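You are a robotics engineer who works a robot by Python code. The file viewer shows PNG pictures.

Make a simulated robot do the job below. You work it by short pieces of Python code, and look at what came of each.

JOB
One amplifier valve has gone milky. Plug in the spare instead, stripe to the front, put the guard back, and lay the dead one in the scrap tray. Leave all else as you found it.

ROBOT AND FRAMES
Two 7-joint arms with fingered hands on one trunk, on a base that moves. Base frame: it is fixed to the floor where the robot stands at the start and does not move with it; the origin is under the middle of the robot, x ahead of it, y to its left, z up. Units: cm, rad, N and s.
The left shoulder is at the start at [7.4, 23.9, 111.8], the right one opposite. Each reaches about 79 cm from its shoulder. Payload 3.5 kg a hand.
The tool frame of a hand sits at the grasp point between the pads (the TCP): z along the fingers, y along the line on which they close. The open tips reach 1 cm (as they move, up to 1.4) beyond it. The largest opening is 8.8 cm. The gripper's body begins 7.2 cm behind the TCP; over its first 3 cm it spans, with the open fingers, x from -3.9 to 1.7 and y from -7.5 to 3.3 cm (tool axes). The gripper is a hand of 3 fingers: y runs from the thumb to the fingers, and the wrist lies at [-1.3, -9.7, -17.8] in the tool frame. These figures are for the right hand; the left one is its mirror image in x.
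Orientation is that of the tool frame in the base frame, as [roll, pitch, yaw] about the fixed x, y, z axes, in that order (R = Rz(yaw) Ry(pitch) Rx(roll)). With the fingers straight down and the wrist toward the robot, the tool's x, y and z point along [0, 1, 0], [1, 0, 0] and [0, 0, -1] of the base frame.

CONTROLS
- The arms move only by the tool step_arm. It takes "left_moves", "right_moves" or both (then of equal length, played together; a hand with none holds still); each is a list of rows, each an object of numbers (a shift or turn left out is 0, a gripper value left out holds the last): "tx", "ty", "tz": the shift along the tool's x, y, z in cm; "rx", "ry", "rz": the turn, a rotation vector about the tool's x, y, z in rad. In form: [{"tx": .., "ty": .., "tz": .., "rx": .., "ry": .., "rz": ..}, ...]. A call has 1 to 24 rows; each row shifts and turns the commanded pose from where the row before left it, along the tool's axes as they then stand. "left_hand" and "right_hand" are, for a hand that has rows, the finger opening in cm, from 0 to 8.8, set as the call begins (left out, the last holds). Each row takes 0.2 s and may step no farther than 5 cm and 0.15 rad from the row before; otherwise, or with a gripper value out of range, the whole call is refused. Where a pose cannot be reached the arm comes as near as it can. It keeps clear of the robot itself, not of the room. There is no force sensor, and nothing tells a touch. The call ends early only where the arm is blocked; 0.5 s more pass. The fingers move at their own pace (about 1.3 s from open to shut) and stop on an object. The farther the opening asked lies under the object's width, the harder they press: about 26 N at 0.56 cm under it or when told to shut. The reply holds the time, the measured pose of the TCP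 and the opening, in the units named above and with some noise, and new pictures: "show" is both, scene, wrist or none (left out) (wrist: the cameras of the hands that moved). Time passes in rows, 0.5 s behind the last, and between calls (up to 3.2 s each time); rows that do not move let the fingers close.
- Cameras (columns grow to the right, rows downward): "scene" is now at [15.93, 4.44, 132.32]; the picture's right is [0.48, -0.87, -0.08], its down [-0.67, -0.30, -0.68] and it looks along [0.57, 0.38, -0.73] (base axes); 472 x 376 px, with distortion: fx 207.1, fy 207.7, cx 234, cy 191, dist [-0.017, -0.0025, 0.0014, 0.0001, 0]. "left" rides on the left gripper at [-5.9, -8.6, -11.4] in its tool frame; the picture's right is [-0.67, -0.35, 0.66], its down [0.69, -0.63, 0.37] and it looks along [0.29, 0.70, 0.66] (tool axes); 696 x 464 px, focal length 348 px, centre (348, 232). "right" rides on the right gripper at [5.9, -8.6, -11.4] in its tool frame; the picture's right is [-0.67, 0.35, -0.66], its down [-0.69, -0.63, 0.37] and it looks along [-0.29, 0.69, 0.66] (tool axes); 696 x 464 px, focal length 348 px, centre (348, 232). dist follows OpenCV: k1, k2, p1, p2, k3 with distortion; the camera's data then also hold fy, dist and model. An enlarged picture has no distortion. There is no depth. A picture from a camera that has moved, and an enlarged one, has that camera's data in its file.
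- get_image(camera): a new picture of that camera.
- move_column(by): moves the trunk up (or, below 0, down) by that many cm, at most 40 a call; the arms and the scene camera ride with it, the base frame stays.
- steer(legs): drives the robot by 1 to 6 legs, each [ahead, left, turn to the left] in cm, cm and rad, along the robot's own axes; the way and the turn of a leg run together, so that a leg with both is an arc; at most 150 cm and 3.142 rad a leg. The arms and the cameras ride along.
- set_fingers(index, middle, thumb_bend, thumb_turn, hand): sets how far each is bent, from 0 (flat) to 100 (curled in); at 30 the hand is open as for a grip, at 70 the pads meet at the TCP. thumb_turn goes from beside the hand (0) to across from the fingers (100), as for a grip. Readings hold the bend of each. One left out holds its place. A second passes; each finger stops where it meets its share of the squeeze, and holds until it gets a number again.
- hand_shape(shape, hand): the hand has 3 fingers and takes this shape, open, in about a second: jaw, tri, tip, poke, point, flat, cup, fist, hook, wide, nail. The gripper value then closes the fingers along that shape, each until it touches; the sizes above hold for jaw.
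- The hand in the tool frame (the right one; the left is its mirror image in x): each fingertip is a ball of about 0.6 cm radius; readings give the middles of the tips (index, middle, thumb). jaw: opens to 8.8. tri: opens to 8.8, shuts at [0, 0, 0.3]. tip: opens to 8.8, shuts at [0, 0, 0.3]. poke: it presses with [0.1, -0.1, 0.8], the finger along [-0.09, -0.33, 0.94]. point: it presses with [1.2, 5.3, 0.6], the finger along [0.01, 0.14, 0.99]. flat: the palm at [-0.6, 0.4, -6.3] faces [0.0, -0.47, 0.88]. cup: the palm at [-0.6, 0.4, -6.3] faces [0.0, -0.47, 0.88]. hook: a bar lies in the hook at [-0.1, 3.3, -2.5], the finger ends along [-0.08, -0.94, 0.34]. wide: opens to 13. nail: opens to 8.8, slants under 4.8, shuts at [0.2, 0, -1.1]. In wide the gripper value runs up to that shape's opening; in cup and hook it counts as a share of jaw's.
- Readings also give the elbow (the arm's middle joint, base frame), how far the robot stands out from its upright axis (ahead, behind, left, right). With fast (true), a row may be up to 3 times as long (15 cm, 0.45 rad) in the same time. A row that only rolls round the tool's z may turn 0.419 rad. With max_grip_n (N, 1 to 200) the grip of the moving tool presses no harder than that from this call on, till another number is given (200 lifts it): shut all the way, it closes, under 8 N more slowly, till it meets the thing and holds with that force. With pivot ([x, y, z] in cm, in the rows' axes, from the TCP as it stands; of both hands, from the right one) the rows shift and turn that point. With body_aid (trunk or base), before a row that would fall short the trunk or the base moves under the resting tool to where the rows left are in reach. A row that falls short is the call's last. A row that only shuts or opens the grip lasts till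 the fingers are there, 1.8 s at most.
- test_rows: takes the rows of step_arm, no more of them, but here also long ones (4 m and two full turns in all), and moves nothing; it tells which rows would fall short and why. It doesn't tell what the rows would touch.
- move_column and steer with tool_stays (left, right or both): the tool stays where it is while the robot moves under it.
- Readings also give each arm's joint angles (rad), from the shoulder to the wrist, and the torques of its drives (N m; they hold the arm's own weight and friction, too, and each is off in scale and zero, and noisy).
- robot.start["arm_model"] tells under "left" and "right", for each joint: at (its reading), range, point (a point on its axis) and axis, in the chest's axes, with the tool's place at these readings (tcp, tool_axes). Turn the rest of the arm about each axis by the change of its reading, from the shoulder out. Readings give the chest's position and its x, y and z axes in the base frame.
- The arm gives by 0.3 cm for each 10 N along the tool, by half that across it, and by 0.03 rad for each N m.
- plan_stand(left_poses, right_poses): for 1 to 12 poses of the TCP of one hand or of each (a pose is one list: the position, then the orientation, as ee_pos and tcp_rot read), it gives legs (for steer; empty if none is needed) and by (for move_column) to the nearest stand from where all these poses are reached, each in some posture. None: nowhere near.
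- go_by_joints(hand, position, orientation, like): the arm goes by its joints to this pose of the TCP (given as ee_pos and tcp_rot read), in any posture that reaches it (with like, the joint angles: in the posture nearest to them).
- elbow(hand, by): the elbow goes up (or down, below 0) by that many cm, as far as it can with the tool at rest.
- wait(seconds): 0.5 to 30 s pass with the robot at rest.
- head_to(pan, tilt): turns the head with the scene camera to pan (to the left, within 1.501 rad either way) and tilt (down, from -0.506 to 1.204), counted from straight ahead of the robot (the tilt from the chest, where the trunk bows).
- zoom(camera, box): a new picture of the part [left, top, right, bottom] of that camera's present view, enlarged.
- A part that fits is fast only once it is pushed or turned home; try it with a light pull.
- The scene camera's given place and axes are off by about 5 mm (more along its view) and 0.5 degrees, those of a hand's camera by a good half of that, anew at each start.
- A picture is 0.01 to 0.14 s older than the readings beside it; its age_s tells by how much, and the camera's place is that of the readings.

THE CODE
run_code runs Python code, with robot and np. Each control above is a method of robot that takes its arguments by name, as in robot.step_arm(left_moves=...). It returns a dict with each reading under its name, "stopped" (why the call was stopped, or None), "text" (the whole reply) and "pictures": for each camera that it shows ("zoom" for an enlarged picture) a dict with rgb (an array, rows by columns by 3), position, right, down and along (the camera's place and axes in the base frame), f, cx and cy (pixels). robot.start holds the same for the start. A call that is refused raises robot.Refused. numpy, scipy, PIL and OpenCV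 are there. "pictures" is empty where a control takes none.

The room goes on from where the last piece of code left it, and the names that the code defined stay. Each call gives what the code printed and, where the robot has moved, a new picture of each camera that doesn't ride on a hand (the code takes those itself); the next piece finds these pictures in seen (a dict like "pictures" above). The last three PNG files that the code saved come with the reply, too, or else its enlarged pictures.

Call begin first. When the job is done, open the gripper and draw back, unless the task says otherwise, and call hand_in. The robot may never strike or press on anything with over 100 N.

Request:
begin()

```text
The code runs in /workdir/runs/start0.
time_s: 0.0
left_ee_pos: [41.36, 29.44, 102.26]
left_tcp_rot: [-3.139, 0.001, 1.57]
left_opening: 8.75
left_shape: jaw
left_bend: [30.0, 30.0, 30.0, 97.0]
left_fingertips: [[-0.54, 4.8, 0.2], [0.9, 5.01, 0.25], [0.02, -5.01, 0.09]]
left_joint angles: [0.695, 1.775, -0.236, 2.417, 1.777, -1.471, 1.496]
left_joint torques: [6.68, 8.22, 4.7, -0.13, -0.24, 0.11, 0.05]
left_elbow: [13.14, 52.78, 118.94]
right_ee_pos: [45.15, -10.94, 106.23]
right_tcp_rot: [-3.14, -0.001, 1.569]
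right_opening: 8.76
right_shape: jaw
right_bend: [30.0, 30.0, 30.0, 97.0]
right_fingertips: [[0.56, 4.95, 0.18], [-0.88, 4.99, 0.29], [-0.03, -4.94, 0.18]]
right_joint angles: [1.88, 1.141, -1.223, 2.244, -2.426, 1.862, -2.192]
right_joint torques: [8.94, 3.35, 6.89, -1.46, -0.32, -0.07, -0.06]
right_elbow: [31.33, -40.72, 123.61]
trunk travel left (down, up): [-20.0, 25.5]
robot x, y, heading: [0.05, 0.28, -0.002]
stands out: [51.5, 23.0, 59.9, 46.7]
chest position: [2.6, 0.03, 112.25]
chest axes: [[0.9848, -0.0001, -0.1736], [0.0, 1.0, -0.0007], [0.1736, 0.0007, 0.9848]]
head pan, tilt: [0.511, 0.668]
at 0 s; pictures: scene
```

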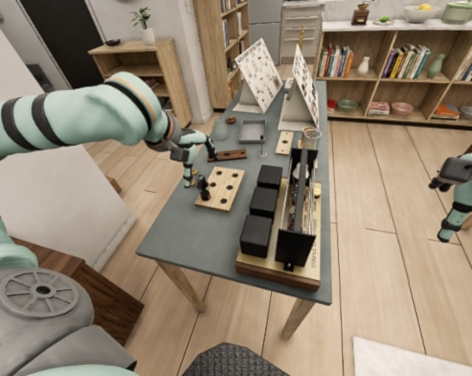

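```python
from PIL import Image
print(robot.start.keys())
print(robot.start['arm_model'])
def save(p,name): Image.fromarray(p['rgb']).save(name)
r=robot.zoom(camera='scene',box=[180,100,340,300]); save(r['pictures']['zoom'],'a.png')
print({k:v for k,v in r['pictures']['zoom'].items() if k!='rgb'})
r=robot.zoom(camera='scene',box=[190,30,340,170]); save(r['pictures']['zoom'],'b.png')
r=robot.get_image(camera='left'); save(r['pictures']['left'],'c.png')
```

```text
dict_keys(['stopped', 'text', 'time_s', 'left_ee_pos', 'left_tcp_rot', 'left_opening', 'left_shape', 'left_bend', 'left_fingertips', 'left_joint angles', 'left_joint torques', 'left_elbow', 'right_ee_pos', 'right_tcp_rot', 'right_opening', 'right_shape', 'right_bend', 'right_fingertips', 'right_joint angles', 'right_joint torques', 'right_elbow', 'trunk travel left (down, up)', 'robot x, y, heading', 'stands out', 'chest position', 'chest axes', 'head pan, tilt', 'pictures', 'arm_model'])
{'left': {'at': [0.69534, 1.7743, -0.23562, 2.41693, 1.77744, -1.47149, 1.49627], 'range': [[-1.15192, 2.96706], [-0.40143, 2.56563], [-2.56563, 2.56563], [0.03491, 2.51327], [-2.86234, 2.86234], [-2.86234, 2.86234], [-3.00197, 3.00197]], 'point': [[3.66, 17.22, 0.09], [4.94, 23.82, 0.54], [5.49, 32.61, 2.57], [9.36, 52.67, 8.51], [16.41, 46.61, 10.86], [27.05, 30.48, 13.01], [31.08, 30.49, 9.27]], 'axis': [[0.001, -0.9551, -0.2962], [0.7662, -0.1896, 0.614], [-0.061, -0.9726, -0.2243], [0.4432, 0.1749, -0.8792], [-0.5471, 0.8297, -0.1107], [-0.9542, -0.0654, -0.292], [-0.7325, -0.0009, 0.6808]], 'slides': [False, False, False, False, False, False, False], 'tcp': [39.7, 29.23, -2.8], 'tool_axes': [[-0.001, 1.0, 0.0003], [0.9845, 0.0009, 0.1753], [0.1753, 0.0005, -0.9845]]}, 'right': {'at': [1.87902, 1.14127, -1.22417, 2.24432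, -2.42548, 1.86192, -2.19231], 'range': [[-1.15192, 2.96706], [-0.40143, 2.56563], [-2.56563, 2.56563], [0.03491, 2.51327], [-2.86234, 2.86234], [-2.86234, 2.86234], [-3.00197, 3.00197]], 'point': [[3.67, -17.38, 0.07], [5.56, -23.35, 2.55], [11.29, -29.25, 6.29], [26.28, -40.82, 15.99], [29.14, -31.79, 17.51], [30.03, -12.37, 17.48], [34.05, -12.37, 13.74]], 'axis': [[-0.0007, -0.9555, 0.2948], [0.3059, -0.2809, -0.9097], [0.6341, -0.6526, 0.4148], [-0.529, 0.0252, 0.8483], [0.0454, 0.999, -0.0013], [-0.1135, 0.5047, -0.8558], [0.7322, 0.0009, -0.6811]], 'slides': [False, False, False, False, False, False, False], 'tcp': [42.68, -11.08, 1.67], 'tool_axes': [[-0.0005, 1.0, 0.0007], [0.9846, 0.0004, 0.1749], [0.1749, 0.0008, -0.9846]]}}
{'position': array([ 15.93,   4.44, 132.32]), 'right': array([ 0.4819, -0.8722, -0.0843]), 'down': array([-0.6686, -0.3038, -0.6787]), 'along': array([ 0.5663,  0.3835, -0.7295]), 'f': 387.3, 'cx': 186.5, 'cy': 171.5, 'age_s': 0.026}
at 0 s; pictures: a.png, b.png, c.png
```

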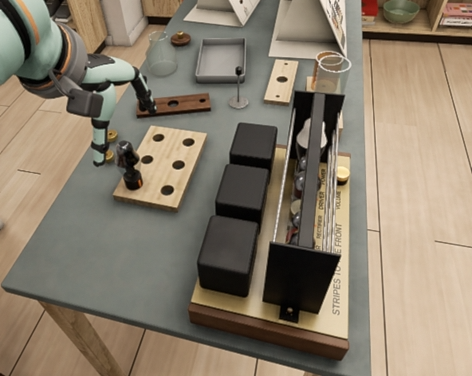

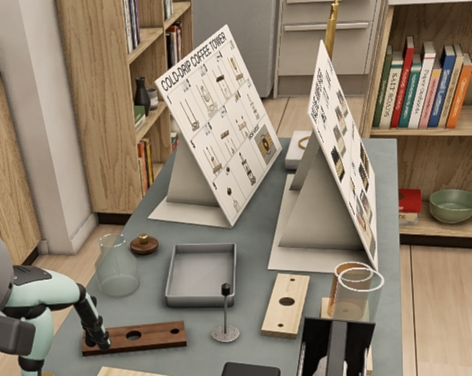

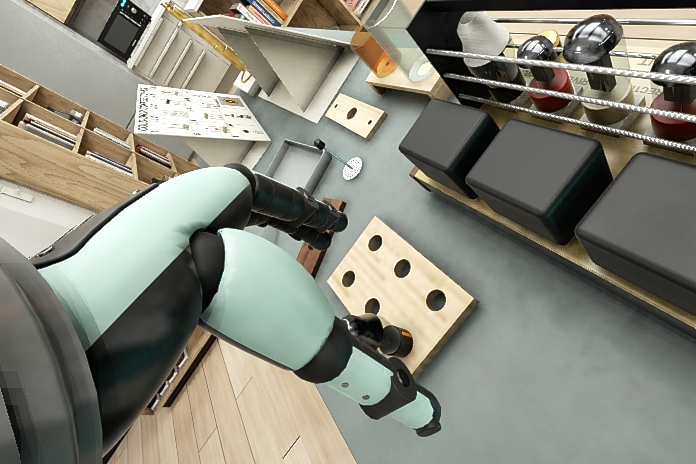

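```python
r=robot.get_image(camera='right'); save(r['pictures']['right'],'a.png')
r=robot.zoom(camera='scene',box=[255,120,335,290]); save(r['pictures']['zoom'],'b.png')
r=robot.zoom(camera='left',box=[400,0,696,200]); save(r['pictures']['zoom'],'c.png')
```

```text
at 0 s; pictures: a.png, b.png, c.png
```

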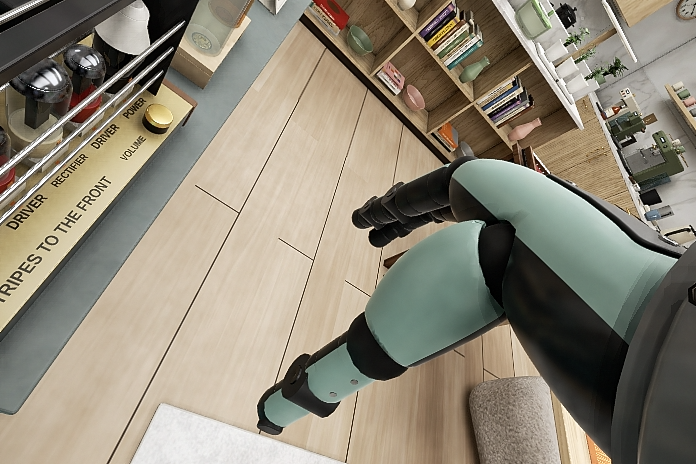

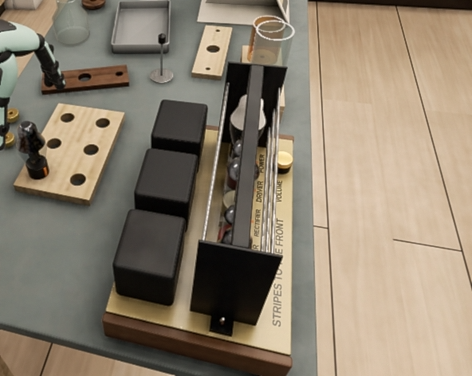

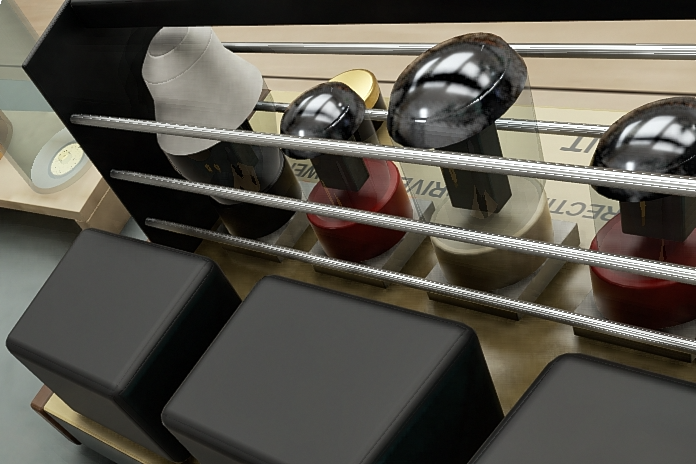

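```python
import cv2
from scipy.spatial.transform import Rotation as Rot
np.set_printoptions(precision=2,suppress=True,linewidth=150)
def ray(p,u,v):
    if 'dist' in p and p['dist'] is not None:
        K=np.array([[p['f'],0,p['cx']],[0,p.get('fy',p['f']),p['cy']],[0,0,1]])
        x,y=cv2.undistortPoints(np.array([[[u,v]]],float),K,np.array(p['dist'],float))[0,0]
    else:
        x=(u-p['cx'])/p['f']; y=(v-p['cy'])/p['f']
    d=np.array(p['along'])+x*np.array(p['right'])+y*np.array(p['down'])
    return np.array(p['position'],float), d/np.linalg.norm(d)
def onz(p,u,v,z):
    o,d=ray(p,u,v); return o+d*(z-o[2])/d[2]
def tri(*obs):
    A=np.zeros((3,3));b=np.zeros(3);rs=[]
    for p,u,v in obs:
        o,d=ray(p,u,v);M=np.eye(3)-np.outer(d,d);A+=M;b+=M@o;rs.append((o,M))
    x=np.linalg.solve(A,b)
    return x,[round(float(np.linalg.norm(M@(x-o))),2) for o,M in rs]
def proj(p,X):
    q=np.array(X,float)-p['position']
    x=q@p['right']/(q@p['along']); y=q@p['down']/(q@p['along'])
    if 'dist' in p and p['dist'] is not None:
        k1,k2,p1,p2,k3=p['dist']; r2=x*x+y*y; s=1+k1*r2+k2*r2*r2+k3*r2**3
        x,y=x*s+2*p1*x*y+p2*(r2+2*x*x), y*s+p1*(r2+2*y*y)+2*p2*x*y
    return np.array([p['cx']+p['f']*x,p['cy']+p.get('fy',p['f'])*y])
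S0=robot.get_image(camera='scene')['pictures']['scene']
L0=robot.get_image(camera='left')['pictures']['left']
R0=robot.get_image(camera='right')['pictures']['right']
Z0=robot.zoom(camera='scene',box=[180,100,340,300])['pictures']['zoom']
print({k:v for k,v in S0.items() if k!='rgb'})
print('knob',tri((Z0,342,172),(R0,157,116)))
print('rack corner',tri((Z0,178,208),(L0,477,300)))
print('rack corner',tri((Z0,207,133),(L0,375,216)))
print('plunger',tri((Z0,238,103),(L0,352,168)))
for n,uv in dict(a=(136,252),b=(331,303),c=(326,82),d=(243,82)).items(): print(n,onz(S0,*uv,75))
```

```text
{'position': array([ 15.93,   4.44, 132.32]), 'right': array([ 0.48, -0.87, -0.08]), 'down': array([-0.67, -0.3 , -0.68]), 'along': array([ 0.57,  0.38, -0.73]), 'f': 207.1, 'cx': 234.0, 'cy': 191.0, 'fy': 207.7, 'dist': array([-0.02, -0.  ,  0.  ,  0.  ,  0.  ]), 'model': 'radial', 'age_s': 0.026}
knob (array([62.99,  6.39, 84.63]), [0.23, 0.23])
rack corner (array([48.08, 29.09, 80.3 ]), [0.23, 0.23])
rack corner (array([67.44, 33.35, 79.58]), [0.41, 0.41])
plunger (array([81.54, 32.58, 77.58]), [0.27, 0.27])
a [24.96 50.12 75.  ]
b [37.64 -5.29 75.  ]
c [176.12  26.04  75.  ]
d [159.95  81.9   75.  ]
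at 0 s; pictures: 011_zoom.png
```

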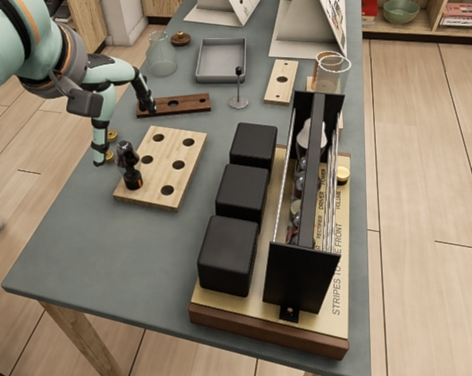

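```python
r=robot.head_to(pan=-0.5,tilt=0.6); S1=r['pictures']['scene']; save(S1,'a.png')
r=robot.head_to(pan=-1.45,tilt=0.6); S2=r['pictures']['scene']; save(S2,'b.png')
r=robot.head_to(pan=0.1,tilt=0.6); S3=r['pictures']['scene']; save(S3,'c.png')
for n,uv in dict(a=(136,252),b=(331,303),c=(326,82),d=(243,82)).items(): print(n,onz(S0,*uv,77.5))
```

```text
a [24.57 48.12 77.5 ]
b [36.69 -4.86 77.5 ]
c [169.14  25.1   77.5 ]
d [153.67  78.52  77.5 ]
at 5 s; pictures: scene, a.png, b.png, c.png
```

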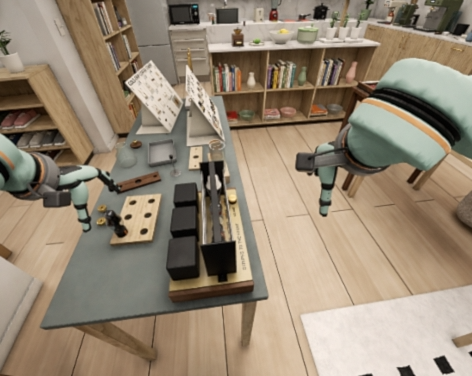

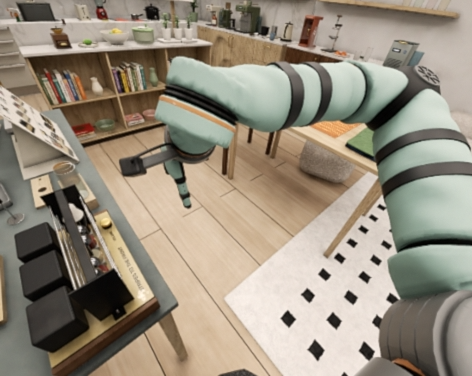

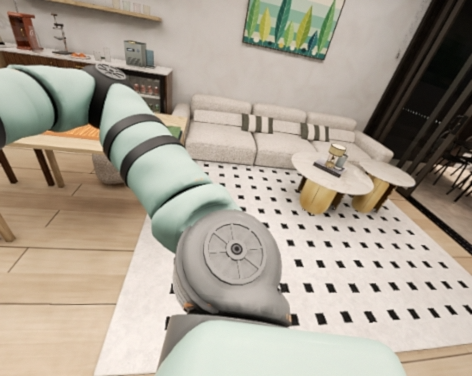

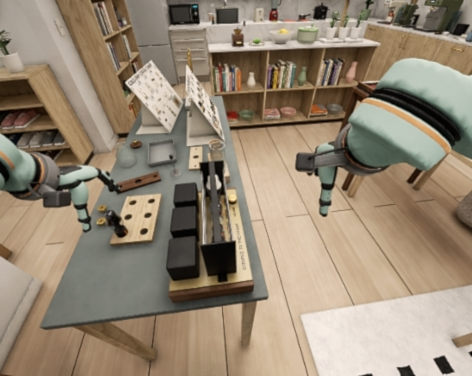

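```python
for uv in [(327,255),(232,178),(224,176),(274,157),(268,155),(183,358),(225,298),(325,180)]: print(uv,onz(S1,*uv,0))
for uv in [(379,173),(292,128)]: print(uv,onz(S1,*uv,75))
for uv in [(10,240),(60,187),(108,180)]: print(uv,onz(S2,*uv,0))
for uv in [(152,358),(245,345),(352,194),(412,189)]: print(uv,onz(S3,*uv,0))
r=robot.zoom(camera='scene',box=[80,180,160,260]); save(r['pictures']['zoom'],'a.png')
r=robot.zoom(camera='scene',box=[160,160,260,310]); save(r['pictures']['zoom'],'b.png')
```

```text
(327, 255) [  47.86 -112.51    0.  ]
(232, 178) [153.53 -88.47   0.  ]
(224, 176) [159.45 -82.4    0.  ]
(274, 157) [ 168.57 -152.36    0.  ]
(268, 155) [ 174.69 -148.      0.  ]
(183, 358) [38.77  0.11  0.  ]
(225, 298) [ 54.95 -31.54   0.  ]
(325, 180) [ 112.74 -178.85    0.  ]
(379, 173) [  51.17 -111.9    75.  ]
(292, 128) [ 105.51 -100.13   75.  ]
(10, 240) [154.24 -86.29   0.  ]
(60, 187) [ 168.69 -147.84    0.  ]
(108, 180) [ 137.85 -172.62    0.  ]
(152, 358) [28.16 46.19  0.  ]
(245, 345) [38.25 -0.6   0.  ]
(352, 194) [156.76 -89.62   0.  ]
(412, 189) [ 167.98 -146.91    0.  ]
at 5 s; pictures: a.png, b.png
```

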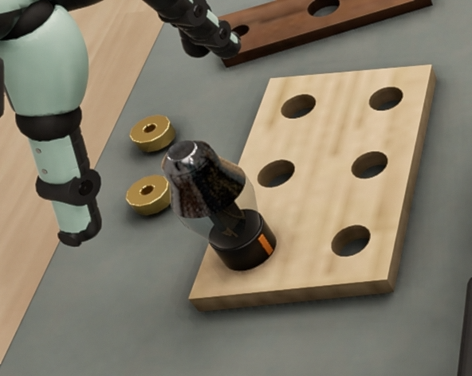

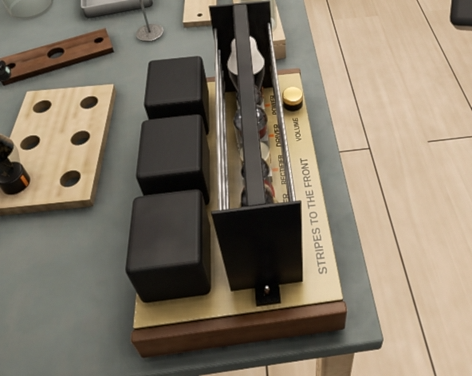

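```python
def brief(r):
    for k in ['stopped','time_s','left_ee_pos','left_tcp_rot','left_opening','right_ee_pos','right_tcp_rot','right_opening','robot x, y, heading','trunk travel left (down, up)','stands out']:
        if k in r: print(k,r[k],end='; ')
    print()
r=robot.move_column(by=14); brief(r)
r=robot.steer(legs=[[10,-58,0],[0,0,0.222]]); brief(r); save(r['pictures']['scene'],'a.png')
```

```text
stopped None; time_s 7.7; left_ee_pos [41.47, 29.45, 116.14]; left_tcp_rot [3.14, 0.002, 1.57]; left_opening 8.75; right_ee_pos [44.96, -10.92, 120.13]; right_tcp_rot [-3.136, 0.004, 1.574]; right_opening 8.77; robot x, y, heading [0.05, 0.28, -0.002]; trunk travel left (down, up) [-34.0, 11.5]; stands out [51.5, 23.0, 59.2, 46.1]; 
stopped None; time_s 12.4; left_ee_pos [44.06, -19.6, 116.39]; left_tcp_rot [-3.138, 0.005, 1.79]; left_opening 8.75; right_ee_pos [56.57, -58.04, 120.25]; right_tcp_rot [-3.138, 0.003, 1.793]; right_opening 8.77; robot x, y, heading [10.19, -57.31, 0.22]; trunk travel left (down, up) [-34.0, 11.5]; stands out [51.7, 26.0, 59.3, 46.2];
at 12 s; pictures: scene, a.png
```

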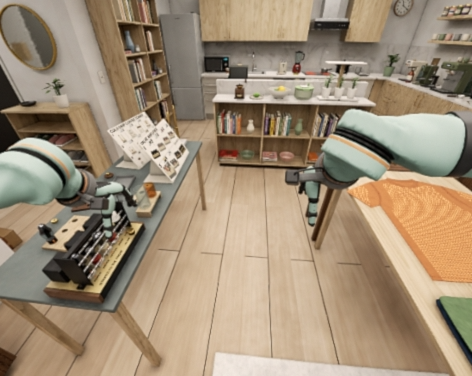

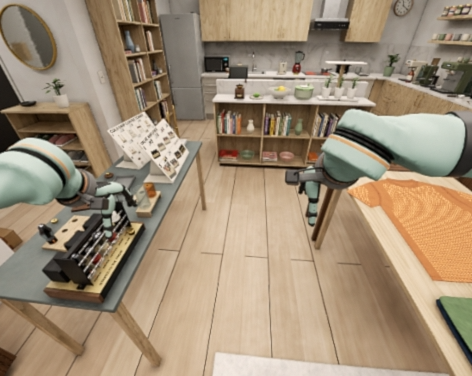

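```python
r=robot.steer(legs=[[66,0,0],[0,0,1.571]]); brief(r)
r=robot.head_to(pan=-0.6,tilt=0.5); S4=r['pictures']['scene']; save(S4,'a.png')
r=robot.head_to(pan=0.0,tilt=0.7); S5=r['pictures']['scene']
```

```text
stopped None; time_s 20.4; left_ee_pos [38.89, -9.02, 116.27]; left_tcp_rot [-3.14, 0.004, -2.9]; left_opening 8.75; right_ee_pos [77.25, 3.99, 120.13]; right_tcp_rot [-3.139, 0.0, -2.905]; right_opening 8.77; robot x, y, heading [76.92, -42.06, 1.801]; trunk travel left (down, up) [-34.0, 11.5]; stands out [51.4, 26.3, 58.9, 46.3];
at 23 s; pictures: scene, a.png
```

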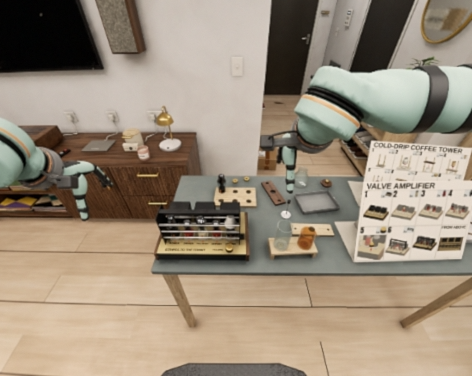

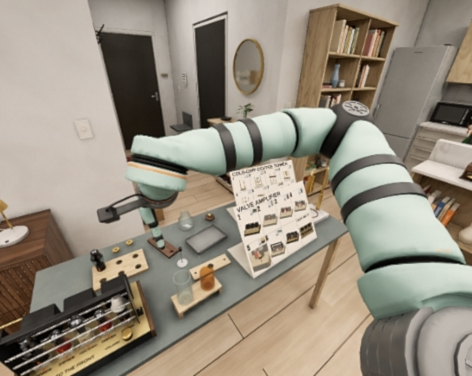

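```python
r=robot.zoom(camera='scene',box=[352,175,472,270]); save(r['pictures']['zoom'],'a.png')
r=robot.zoom(camera='scene',box=[148,170,268,270]); Z5=r['pictures']['zoom']; save(Z5,'b.png')
r=robot.zoom(camera='scene',box=[250,165,360,265]); Z5b=r['pictures']['zoom'];save(Z5b,'c.png')
```

```text
at 23 s; pictures: a.png, b.png, c.png
```

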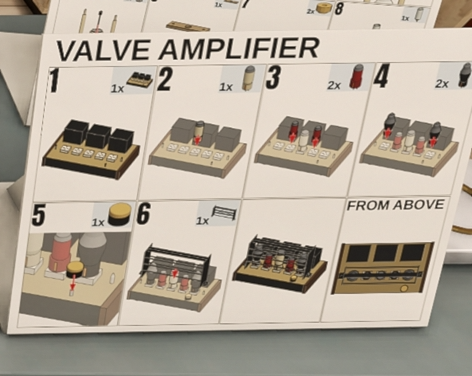

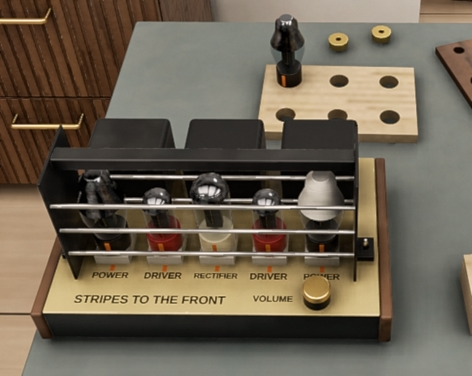

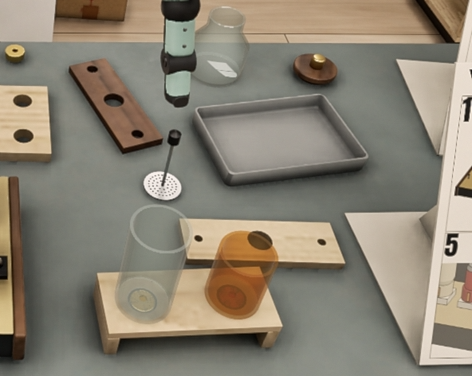

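```python
Z3=None
print(Z5['position'],S5['position'])
# features seen from the first stand (Z0) and from here (Z5)
print('knob',tri((Z0,342,172),(Z5,316,288)))
print('rack FL',tri((Z0,178,208),(Z5,258,125)))
print('rack FR',tri((Z0,207,133),(Z5,418,136)))
print('spare top',tri((Z0,123,144),(Z5,286,18)))
print('plunger',tri((Z0,238,103),(Z5b,162,185)))
print('guard top FL',tri((Z0,341,255),(Z5,37,183)))
print('guard top BL',tri((Z0,270,243),(Z5,62,124)))
for uv in [(152,272),(300,274),(355,275),(181,176),(350,177)]: print(uv,onz(S5,*uv,77.5))
```

```text
[ 75.03 -32.96 148.02] [ 75.03 -32.96 148.02]
knob (array([63.62,  6.51, 84.29]), [0.0, 0.0])
rack FL (array([49.66, 30.28, 78.66]), [0.48, 0.48])
rack FR (array([69.38, 34.25, 78.14]), [0.07, 0.07])
spare top (array([51.04, 40.42, 88.51]), [0.01, 0.01])
plunger (array([83.05, 33.33, 76.8 ]), [0.14, 0.14])
guard top FL (array([40.  ,  3.27, 96.69]), [0.0, 0.0])
guard top BL (array([38.47, 10.27, 96.46]), [0.12, 0.12])
(152, 272) [38.29 -5.74 77.5 ]
(300, 274) [89.47  5.81 77.5 ]
(355, 275) [108.4    9.87  77.5 ]
(181, 176) [25.32 47.77 77.5 ]
(350, 177) [116.06  68.6   77.5 ]
at 23 s; pictures: none, as the robot has not moved
```

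```python
TH=np.radians(12.7); O=np.array([38.3,-5.7,0.])
RT=Rot.from_euler('z',TH).as_matrix()
def W(p): return O+RT@np.array(p,float)      # table -> base
def T(p): return RT.T@(np.array(p,float)-O)   # base -> table
RD=np.array([[0,1,0],[1,0,0],[0,0,-1.]]).T
def Rdown(yaw=0,tilt=0,roll=0):
    # yaw 0: tool y along +v (away from the robot); tilt>0: fingers point away from robot
    return Rot.from_euler('z',TH+np.pi/2+yaw).as_matrix()@Rot.from_euler('y',-tilt).as_matrix()@Rot.from_euler('x',roll).as_matrix()@RD
def pose6(p,R): return [float(x) for x in p]+[float(x) for x in Rot.from_matrix(R).as_euler('xyz')]
tray=onz(Z5b,280,150,77); print('tray',T(tray))
for uv in [(191,108),(322,95),(369,158),(224,177)]: print(T(onz(Z5b,*uv,78.5)))
Lp=[pose6(W([17,12,96]),Rdown()),pose6(W([17,12,116]),Rdown())]
Rp=[pose6(W([27.5,12,90]),Rdown()),pose6(W([27.5,12,106]),Rdown()),pose6(W([22.6,42.2,85]),Rdown()),pose6(W([22.6,42.2,104]),Rdown())]
r=robot.plan_stand(left_poses=Lp,right_poses=Rp); print(r['text'])
r=robot.plan_stand(left_poses=Lp,right_poses=Rp[:2]); print(r['text'])
r=robot.plan_stand(left_poses=Lp,right_poses=Rp+[pose6(tray+[0,0,4],Rdown())]); print(r['text'])
print(T([76.92,-42.06,0]))
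```

```text
tray [68.21 34.31 77.  ]
[57.88 40.39 78.5 ]
[75.89 43.17 78.5 ]
[77.92 31.63 78.5 ]
[59.43 28.27 78.5 ]
legs: [[22.5, 0.0, 0.0], [0.0, 0.0, 0.262]]
by: -10.0
legs: []
by: -10.0
legs: [[22.5, 0.0, 0.0], [0.0, 0.0, 0.262]]
by: -10.0
[ 29.68 -43.96   0.  ]
at 23 s; pictures: scene
```

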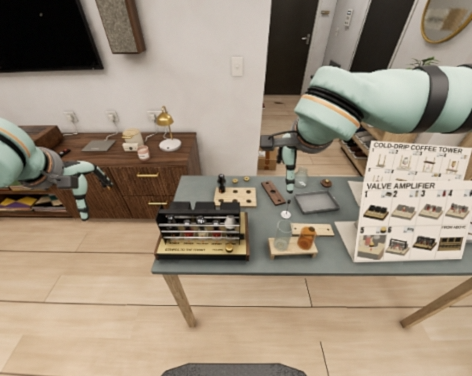

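```python
print(T(onz(S5,234,363,30)),T(onz(S5,234,363,20)))
r=robot.head_to(pan=0.0,tilt=1.2); S6=r['pictures']['scene']; print(r['text'])
```

```text
[ 29.34 -18.31  30.  ] [ 29.3  -16.93  20.  ]
time_s: 24.6
left_ee_pos: [38.88, -9.09, 116.41]
left_tcp_rot: [3.142, 0.004, -2.9]
left_opening: 8.75
left_shape: jaw
left_bend: [30.0, 30.0, 30.0, 97.0]
left_fingertips: [[-0.54, 4.8, 0.2], [0.9, 5.01, 0.25], [0.02, -5.01, 0.09]]
left_joint angles: [0.915, 1.607, -0.628, 2.288, 1.703, -1.511, 1.464]
left_joint torques: [9.21, 6.79, 5.42, 0.28, -0.23, 0.11, 0.05]
left_elbow: [23.31, -42.14, 131.44]
right_ee_pos: [77.39, 3.83, 120.37]
right_tcp_rot: [-3.141, 0.0, -2.905]
right_opening: 8.77
right_shape: jaw
right_bend: [30.0, 30.0, 30.0, 97.0]
right_fingertips: [[0.56, 4.95, 0.18], [-0.88, 4.99, 0.29], [-0.03, -4.94, 0.18]]
right_joint angles: [1.883, 1.084, -1.464, 2.093, -2.306, 1.593, -2.135]
right_joint torques: [9.76, 3.5, 7.08, -2.02, -0.32, -0.12, -0.09]
right_elbow: [109.33, -7.42, 140.92]
trunk travel left (down, up): [-34.0, 11.5]
robot x, y, heading: [76.94, -42.06, 1.801]
stands out: [51.4, 26.3, 58.8, 46.4]
chest position: [77.69, -44.16, 126.6]
chest axes: [[-0.2338, 0.9716, -0.0363], [-0.9723, -0.2339, 0.002], [-0.0065, 0.0357, 0.9993]]
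head pan, tilt: [0.0, 1.201]
at 25 s; pictures: scene
```

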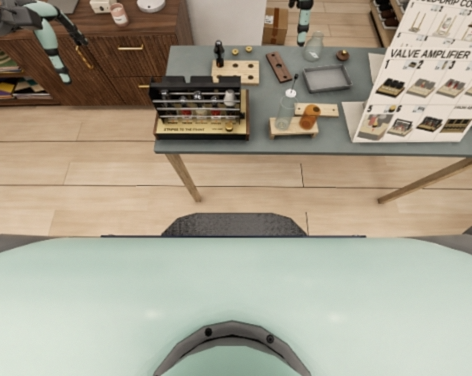

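```python
r=robot.steer(legs=[[16,-2,0]]); brief(r)
print(T(list(r['robot x, y, heading'][:2])+[0]))
r=robot.plan_stand(left_poses=Lp,right_poses=Rp+[pose6(tray+[0,0,4],Rdown())]); print(r['text'])
r=robot.head_to(pan=0.1,tilt=0.95); S7=r['pictures']['scene']
r=robot.get_image(camera='left'); save(r['pictures']['left'],'a.png')
r=robot.get_image(camera='right'); save(r['pictures']['right'],'b.png')
```

```text
stopped None; time_s 26.6; left_ee_pos [36.97, 7.5, 116.16]; left_tcp_rot [-3.138, 0.006, -2.9]; left_opening 8.75; right_ee_pos [75.19, 20.57, 120.06]; right_tcp_rot [-3.136, 0.003, -2.905]; right_opening 8.77; robot x, y, heading [75.1, -25.91, 1.805]; trunk travel left (down, up) [-34.0, 11.5]; stands out [51.8, 26.3, 59.1, 46.2]; 
[ 31.46 -27.81   0.  ]
legs: [[7.5, -7.5, 0.0], [0.0, 0.0, 0.524]]
by: -20.0
at 28 s; pictures: scene, a.png, b.png
```

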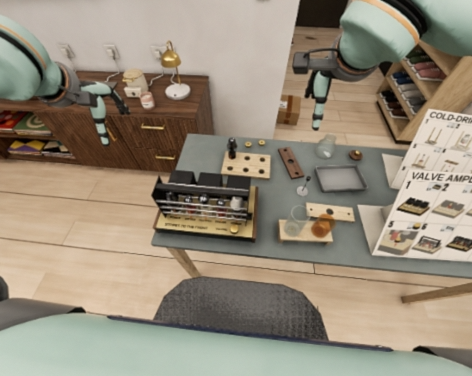

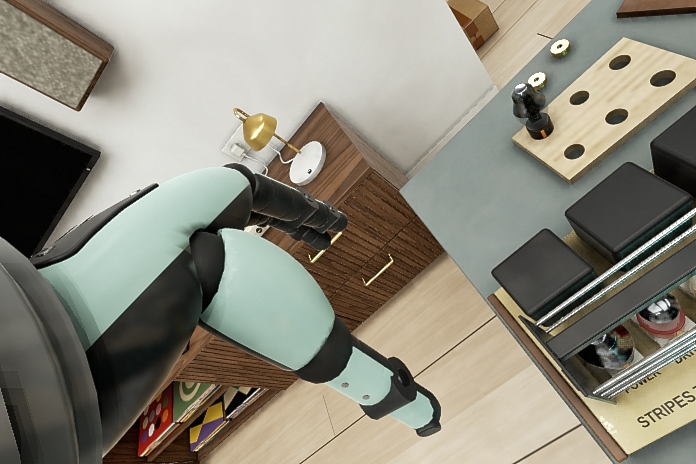

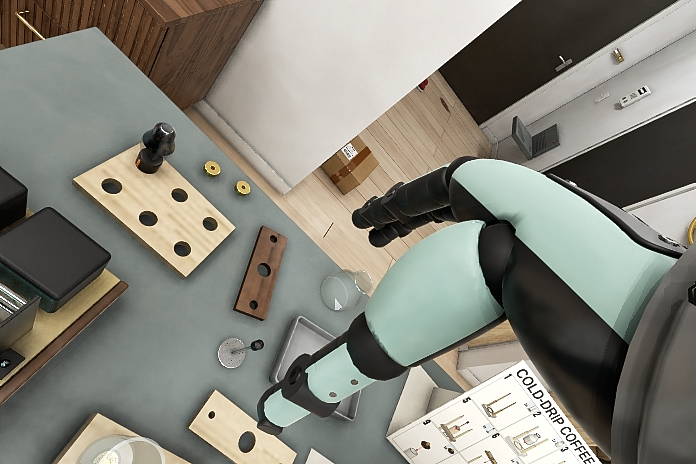

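```python
ST={}
def upd(r):
    for k,v in r.items():
        if k not in('pictures','text'): ST[k]=v
    return r
def cur(h):
    return np.array(ST[h+'_ee_pos'],float), Rot.from_euler('xyz',ST[h+'_tcp_rot']).as_matrix()
def rows_between(p0,R0,p1,R1,step=3.0,rstep=0.12,n=None):
    rv=Rot.from_matrix(R0.T@R1).as_rotvec()
    if n is None: n=max(1,int(np.ceil(max(np.linalg.norm(p1-p0)/step,np.linalg.norm(rv)/rstep)-1e-9)))
    rows=[];R=R0.copy();dR=Rot.from_rotvec(rv/n).as_matrix()
    for i in range(n):
        t=R.T@((p1-p0)/n)
        rows.append(dict(tx=float(t[0]),ty=float(t[1]),tz=float(t[2]),rx=float(rv[0]/n),ry=float(rv[1]/n),rz=float(rv[2]/n)))
        R=R@dR
    return rows
def test(h,*poses):
    p0,R0=cur(h);rows=[]
    for p,R in poses:
        rows+=rows_between(p0,R0,np.array(p,float),R,step=15,rstep=0.6);p0,R0=np.array(p,float),R
    r=robot.test_rows(**{h+'_moves':rows}); print(len(rows),'rows:',r['text'])
r=upd(robot.move_column(by=-14,tool_stays='both')); brief(r); print(r['chest position'],r['chest axes'])
for tilt in (0,0.3,0.5):
    test('right',(W([22.6,42.2,106]),Rdown(tilt=tilt)),(W([22.6,42.2,84]),Rdown(tilt=tilt)))
```

```text
stopped None; time_s 30.5; left_ee_pos [36.99, 7.3, 116.29]; left_tcp_rot [-3.141, 0.007, -2.902]; left_opening 8.75; right_ee_pos [75.17, 20.27, 120.26]; right_tcp_rot [-3.141, 0.002, -2.904]; right_opening 8.77; robot x, y, heading [75.1, -25.93, 1.805]; trunk travel left (down, up) [-20.0, 25.5]; stands out [51.5, 26.3, 58.3, 45.1]; 
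[74.48, -23.85, 112.41] [[-0.2297, 0.9583, -0.1701], [-0.9724, -0.2332, -0.0007], [-0.0403, 0.1653, 0.9854]]
5 rows: right hand would fall short: row 3, 4, 5 (row 3: the arm is stretched; short by 2.4 cm and 0.0 rad; the last pose is in reach with the trunk moved by -15.0 cm; with body_aid the robot looks for a place from which the rows are in reach)
right fingertips at the last pose, as now bent (base frame): [[49.6, 45.0, 83.8], [51.0, 45.4, 83.7], [52.3, 35.5, 83.9]]
5 rows: every row is in reach
right fingertips at the last pose, as now bent (base frame): [[49.7, 44.9, 85.3], [51.0, 45.3, 85.2], [52.2, 35.7, 82.4]]
5 rows: every row is in reach
right fingertips at the last pose, as now bent (base frame): [[49.8, 44.5, 86.2], [51.1, 45.0, 86.1], [52.1, 36.1, 81.5]]
at 31 s; pictures: scene
```

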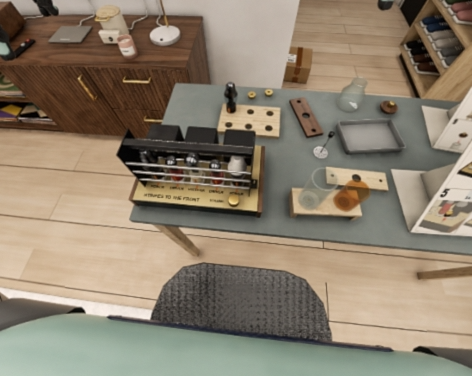

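```python
r=upd(robot.steer(legs=[[4,0,-0.012]])); brief(r)
r=upd(robot.move_column(by=-4)); brief(r); print(r['chest position'],r['chest axes'])
print(T(list(r['robot x, y, heading'][:2])+[0]))
test('right',(W([22.6,42.2,106]),Rdown()),(W([22.6,42.2,84]),Rdown()),(W([22.6,42.2,106]),Rdown()),(W([27.5,12,106]),Rdown()),(W([27.5,12,88]),Rdown()))
test('left',(W([17,12,112]),Rdown()),(W([17,12,96]),Rdown()),(W([17,12,114]),Rdown()),(W([-10,12,114]),Rdown()))
r=upd(robot.head_to(pan=0.2,tilt=0.75)); S8=r['pictures']['scene']
```

```text
stopped None; time_s 32.0; left_ee_pos [36.29, 11.95, 116.2]; left_tcp_rot [-3.137, 0.006, -2.912]; left_opening 8.75; right_ee_pos [74.82, 24.36, 119.96]; right_tcp_rot [-3.138, 0.002, -2.919]; right_opening 8.77; robot x, y, heading [74.2, -22.38, 1.795]; trunk travel left (down, up) [-20.2, 25.2]; stands out [51.8, 26.0, 58.3, 45.1]; 
stopped None; time_s 33.1; left_ee_pos [36.48, 11.4, 112.33]; left_tcp_rot [3.14, 0.006, -2.913]; left_opening 8.75; right_ee_pos [74.89, 23.99, 116.18]; right_tcp_rot [3.141, 0.002, -2.919]; right_opening 8.77; robot x, y, heading [74.2, -22.41, 1.795]; trunk travel left (down, up) [-16.2, 29.2]; stands out [51.4, 26.0, 58.6, 45.4]; 
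[73.21, -18.65, 108.3] [[-0.2149, 0.9508, -0.2233], [-0.9754, -0.2206, -0.0006], [-0.0498, 0.2177, 0.9747]]
[ 31.35 -24.19   0.  ]
12 rows: every row is in reach
right fingertips at the last pose, as now bent (base frame): [[61.0, 16.7, 87.9], [62.3, 17.1, 87.8], [63.7, 7.2, 88.0]]
8 rows: left hand would fall short: row 3, 4, 5 (row 3: joint 4 at its end (1 is at the shoulder); short by 2.4 cm and 0.0 rad; another posture of the arm reaches the last pose; with body_aid the robot looks for a place from which the rows are in reach)
left fingertips at the last pose, as now bent (base frame): [[25.3, 8.8, 113.8], [24.0, 8.6, 113.7], [27.0, -0.9, 114.0]]
at 34 s; pictures: scene
```

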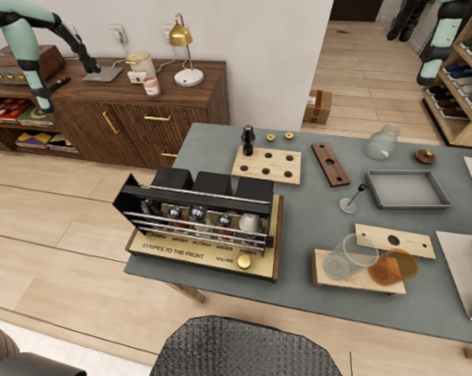

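```python
r=upd(robot.steer(legs=[[-2,8,0]])); brief(r)
print(T(list(r['robot x, y, heading'][:2])+[0]))
test('right',(W([22.6,42.2,104]),Rdown()),(W([22.6,42.2,84]),Rdown()),(W([22.6,42.2,104]),Rdown()),(W([27.5,12,104]),Rdown()),(W([27.5,12,86]),Rdown()))
test('left',(W([17,12,112]),Rdown()),(W([17,12,95]),Rdown()),(W([17,12,114]),Rdown()),(W([-10,12,114]),Rdown()))
r=upd(robot.head_to(pan=0.0,tilt=0.75)); S8=r['pictures']['scene']
r=robot.zoom(camera='scene',box=[120,160,300,300]); Z8=r['pictures']['zoom']; save(Z8,'a.png')
```

```text
stopped None; time_s 36.0; left_ee_pos [29.31, 7.84, 112.53]; left_tcp_rot [-3.138, 0.001, -2.916]; left_opening 8.75; right_ee_pos [67.74, 20.39, 116.46]; right_tcp_rot [3.14, 0.003, -2.918]; right_opening 8.77; robot x, y, heading [66.93, -26.1, 1.793]; trunk travel left (down, up) [-16.4, 29.1]; stands out [51.4, 25.5, 57.6, 45.7]; 
[ 23.44 -26.2    0.  ]
11 rows: every row is in reach
right fingertips at the last pose, as now bent (base frame): [[61.0, 16.7, 85.6], [62.4, 17.1, 85.5], [63.7, 7.2, 85.7]]
8 rows: every row is in reach
left fingertips at the last pose, as now bent (base frame): [[25.3, 8.7, 113.7], [23.9, 8.5, 113.5], [27.0, -1.0, 113.7]]
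at 37 s; pictures: scene, a.png
```

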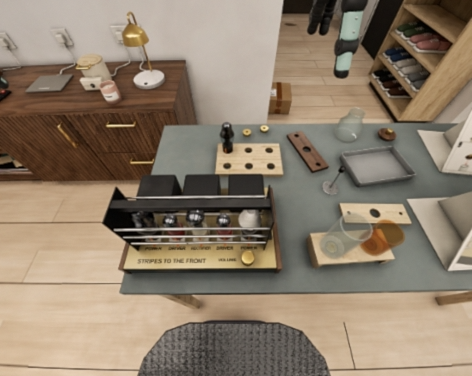

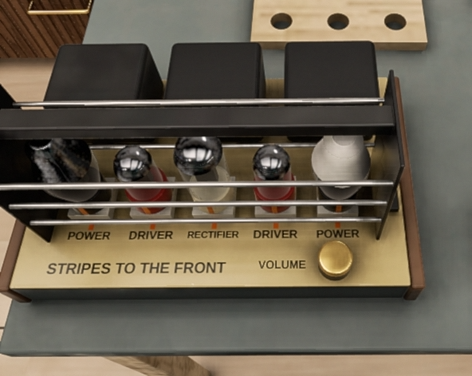

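```python
def go(h,p,R,step=3.0,rstep=0.12,n=None,grip=None,show=None,pad=0,**kw):
    p0,R0=cur(h); rows=rows_between(p0,R0,np.array(p,float),R,step,rstep,n)+[dict(tx=0.)]*pad
    r=None
    while rows:
        a={h+'_moves':rows[:24]}; rows=rows[24:]
        if grip is not None: a[h+'_hand']=grip
        if show and not rows: a['show']=show
        r=upd(robot.step_arm(**a,**kw))
        if r['stopped']: print('STOPPED',r['stopped']); break
    q,Rq=cur(h)
    print(h,'at',T(q),'err',RT.T@(q-p),'rot',np.round(Rot.from_matrix(Rq@R.T).as_rotvec(),3).tolist(),'open',ST[h+'_opening'])
    return r
def pic(c,name=None):
    p=robot.get_image(camera=c)['pictures'][c]
    if name: save(p,name)
    return p
def zm(c,box,name=None):
    p=robot.zoom(camera=c,box=[int(b) for b in box])['pictures']['zoom']
    if name: save(p,name)
    return p
go('right',W([44,8,106]),Rdown())
go('left',W([-8,8,106]),Rdown())
R1=pic('right','a.png'); L1=pic('left','b.png')
```

```text
right at [ 41.87  10.42 108.29] err [-2.13  2.42  2.29] rot [0.001, -0.005, 0.001] open 8.77
left at [ -8.23   8.25 106.01] err [-0.23  0.25  0.01] rot [0.008, -0.0, -0.0] open 8.76
at 41 s; pictures: scene, a.png, b.png
```

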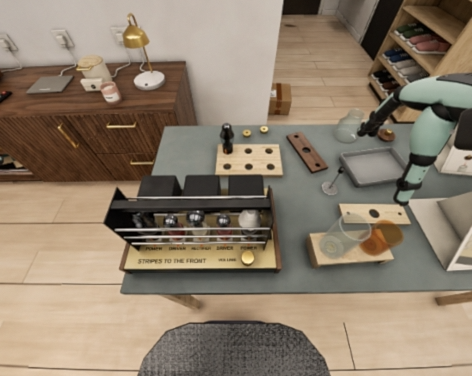

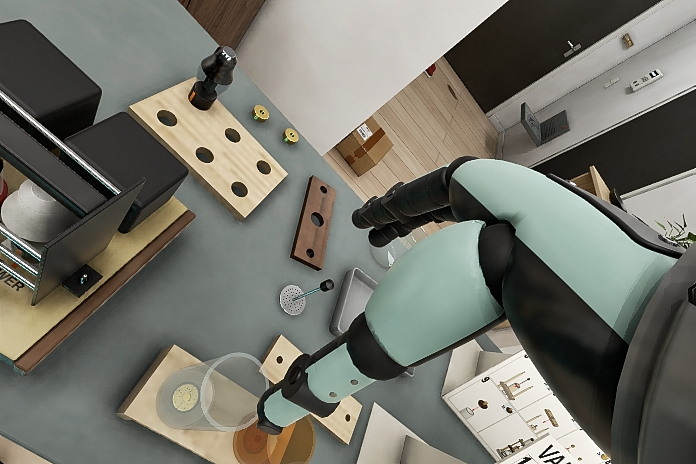

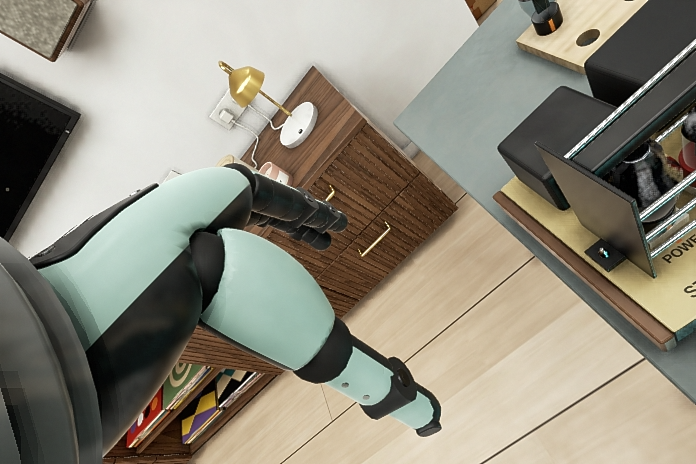

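```python
ZR1=zm('right',[0,160,210,330],'a.png')
ZL1=zm('left',[516,130,696,290],'b.png')
ZR1b=zm('right',[140,35,290,135],'c.png')
print(ST['right_joint angles'],ST['left_joint angles'])
print(ZR1['rgb'].shape,ZL1['rgb'].shape)
```

```text
[1.927, 1.414, -0.777, 2.536, -2.189, 2.185, -2.328] [0.281, 1.407, 0.871, 2.503, 2.539, -2.358, 1.777]
(464, 696, 3) (464, 696, 3)
at 41 s; pictures: a.png, b.png, c.png
```

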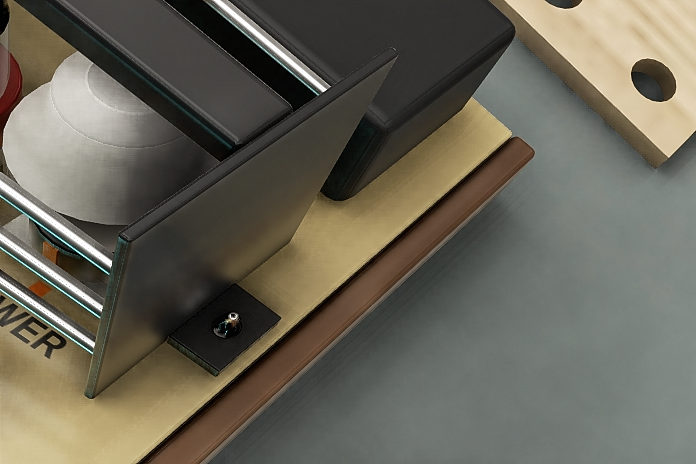

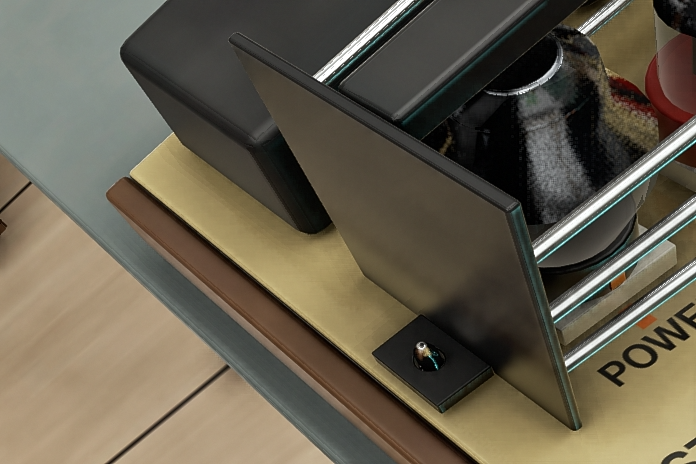

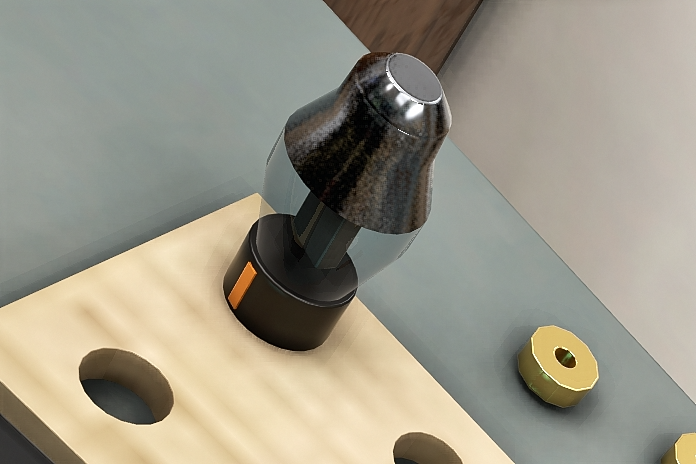

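```python
ZS1=zm('scene',[95,175,185,255],'a.png')
ZS2=zm('scene',[205,175,295,255],'b.png')
ZS3=zm('scene',[205,115,285,180],'c.png')
print(ZS1['rgb'].shape,ZS2['rgb'].shape)
```

```text
(376, 472, 3) (376, 472, 3)
at 41 s; pictures: a.png, b.png, c.png
```

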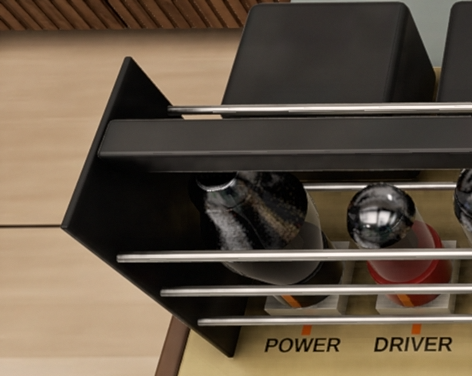

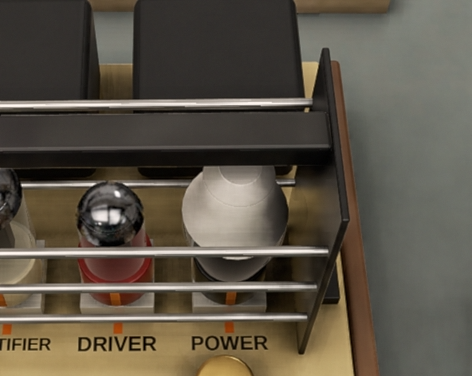

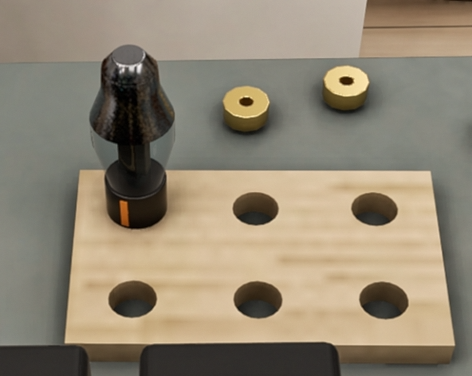

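```python
def tt(n,*o):
    x,e=tri(*o); print(n,T(x),e); return T(x)
tt('gL front top',(ZS1,64,226),(ZL1,514,207))
tt('gL back top',(ZS1,128,57),(ZL1,234,36))
tt('gL front bot',(ZS1,231,357),(ZL1,577,429))
tt('gR front top',(ZS2,345,220),(ZR1,124,237))
tt('gR back top',(ZS2,326,48),(ZR1,393,49))
tt('gR front bot',(ZS2,301,353),(ZR1,89,397))
tt('barL front top',(ZS1,99,151),(ZL1,397,118))
tt('barL back top',(ZS1,110,121),(ZL1,342,87))
tt('barR front top',(ZS2,329,144),(ZR1,241,141))
tt('barR back top',(ZS2,325,114),(ZR1,290,104))
tt('spare top',(ZS3,128,55),(ZR1b,414,78))
tt('spare stripe bottom',(ZS3,125,226),(ZR1b,233,306))
tt('spare stripe top',(ZS3,123,201),(ZR1b,252,264))
tt('hole FL',(ZS3,133,299),(ZR1b,126,386))
tt('mark R',(ZS2,230,327),(ZR1,41,288))
tt('rack BL',(ZS3,80,171),(ZR1b,258,194))
```

```text
gL front top [ 3.63  8.3  96.56] [0.26, 0.26]
gL back top [ 3.65 15.32 96.48] [0.32, 0.32]
gL front bot [ 3.71  8.26 82.38] [0.19, 0.19]
gR front top [31.02  8.48 96.62] [0.15, 0.15]
gR back top [31.   15.43 96.76] [0.19, 0.19]
gR front bot [31.07  8.54 82.33] [0.09, 0.09]
barL front top [ 3.91 11.15 96.56] [0.33, 0.33]
barL back top [ 3.88 12.46 96.53] [0.3, 0.3]
barR front top [30.76 11.39 96.61] [0.18, 0.18]
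barR back top [30.71 12.68 96.62] [0.13, 0.13]
spare top [22.44 42.4  88.39] [0.19, 0.19]
spare stripe bottom [21.87 40.93 78.07] [0.14, 0.14]
spare stripe top [21.88 40.56 80.37] [0.14, 0.14]
hole FL [22.43 35.5  78.23] [0.14, 0.14]
mark R [27.82 10.09 81.86] [0.06, 0.06]
rack BL [19.15 45.54 77.82] [0.12, 0.12]
at 41 s; pictures: none, as the robot has not moved
```

```python
tt('rod front upper',(ZS2,327,252),(ZR1,112,262))
tt('rod back upper',(ZS2,311,104),(ZR1,326,91))
tt('bar bottom',(ZS2,328,165),(ZR1,220,161))
go('left',W([17.3,11.9,106]),Rdown(),grip=4.0)
r=go('left',W([17.3,11.9,99.5]),Rdown(),step=2)
print(ST['left_fingertips'])
L2=pic('left','a.png'); R2=pic('right','b.png'); zm('scene',[130,130,270,260],'c.png')
```

```text
rod front upper [30.75  8.65 93.81] [0.03, 0.03]
rod back upper [30.54 14.32 94.8 ] [0.06, 0.06]
bar bottom [30.74 10.96 95.99] [0.11, 0.11]
left at [ 13.72  11.32 105.81] err [-3.58 -0.58 -0.19] rot [0.001, -0.005, -0.003] open 4.02
left at [ 13.89  11.29 105.37] err [-3.41 -0.61  5.87] rot [0.0, -0.003, -0.003] open 4.02
[[-0.41, 2.58, 0.25], [0.91, 2.61, 0.26], [0.01, -2.61, 0.24]]
at 45 s; pictures: scene, a.png, b.png, c.png
```

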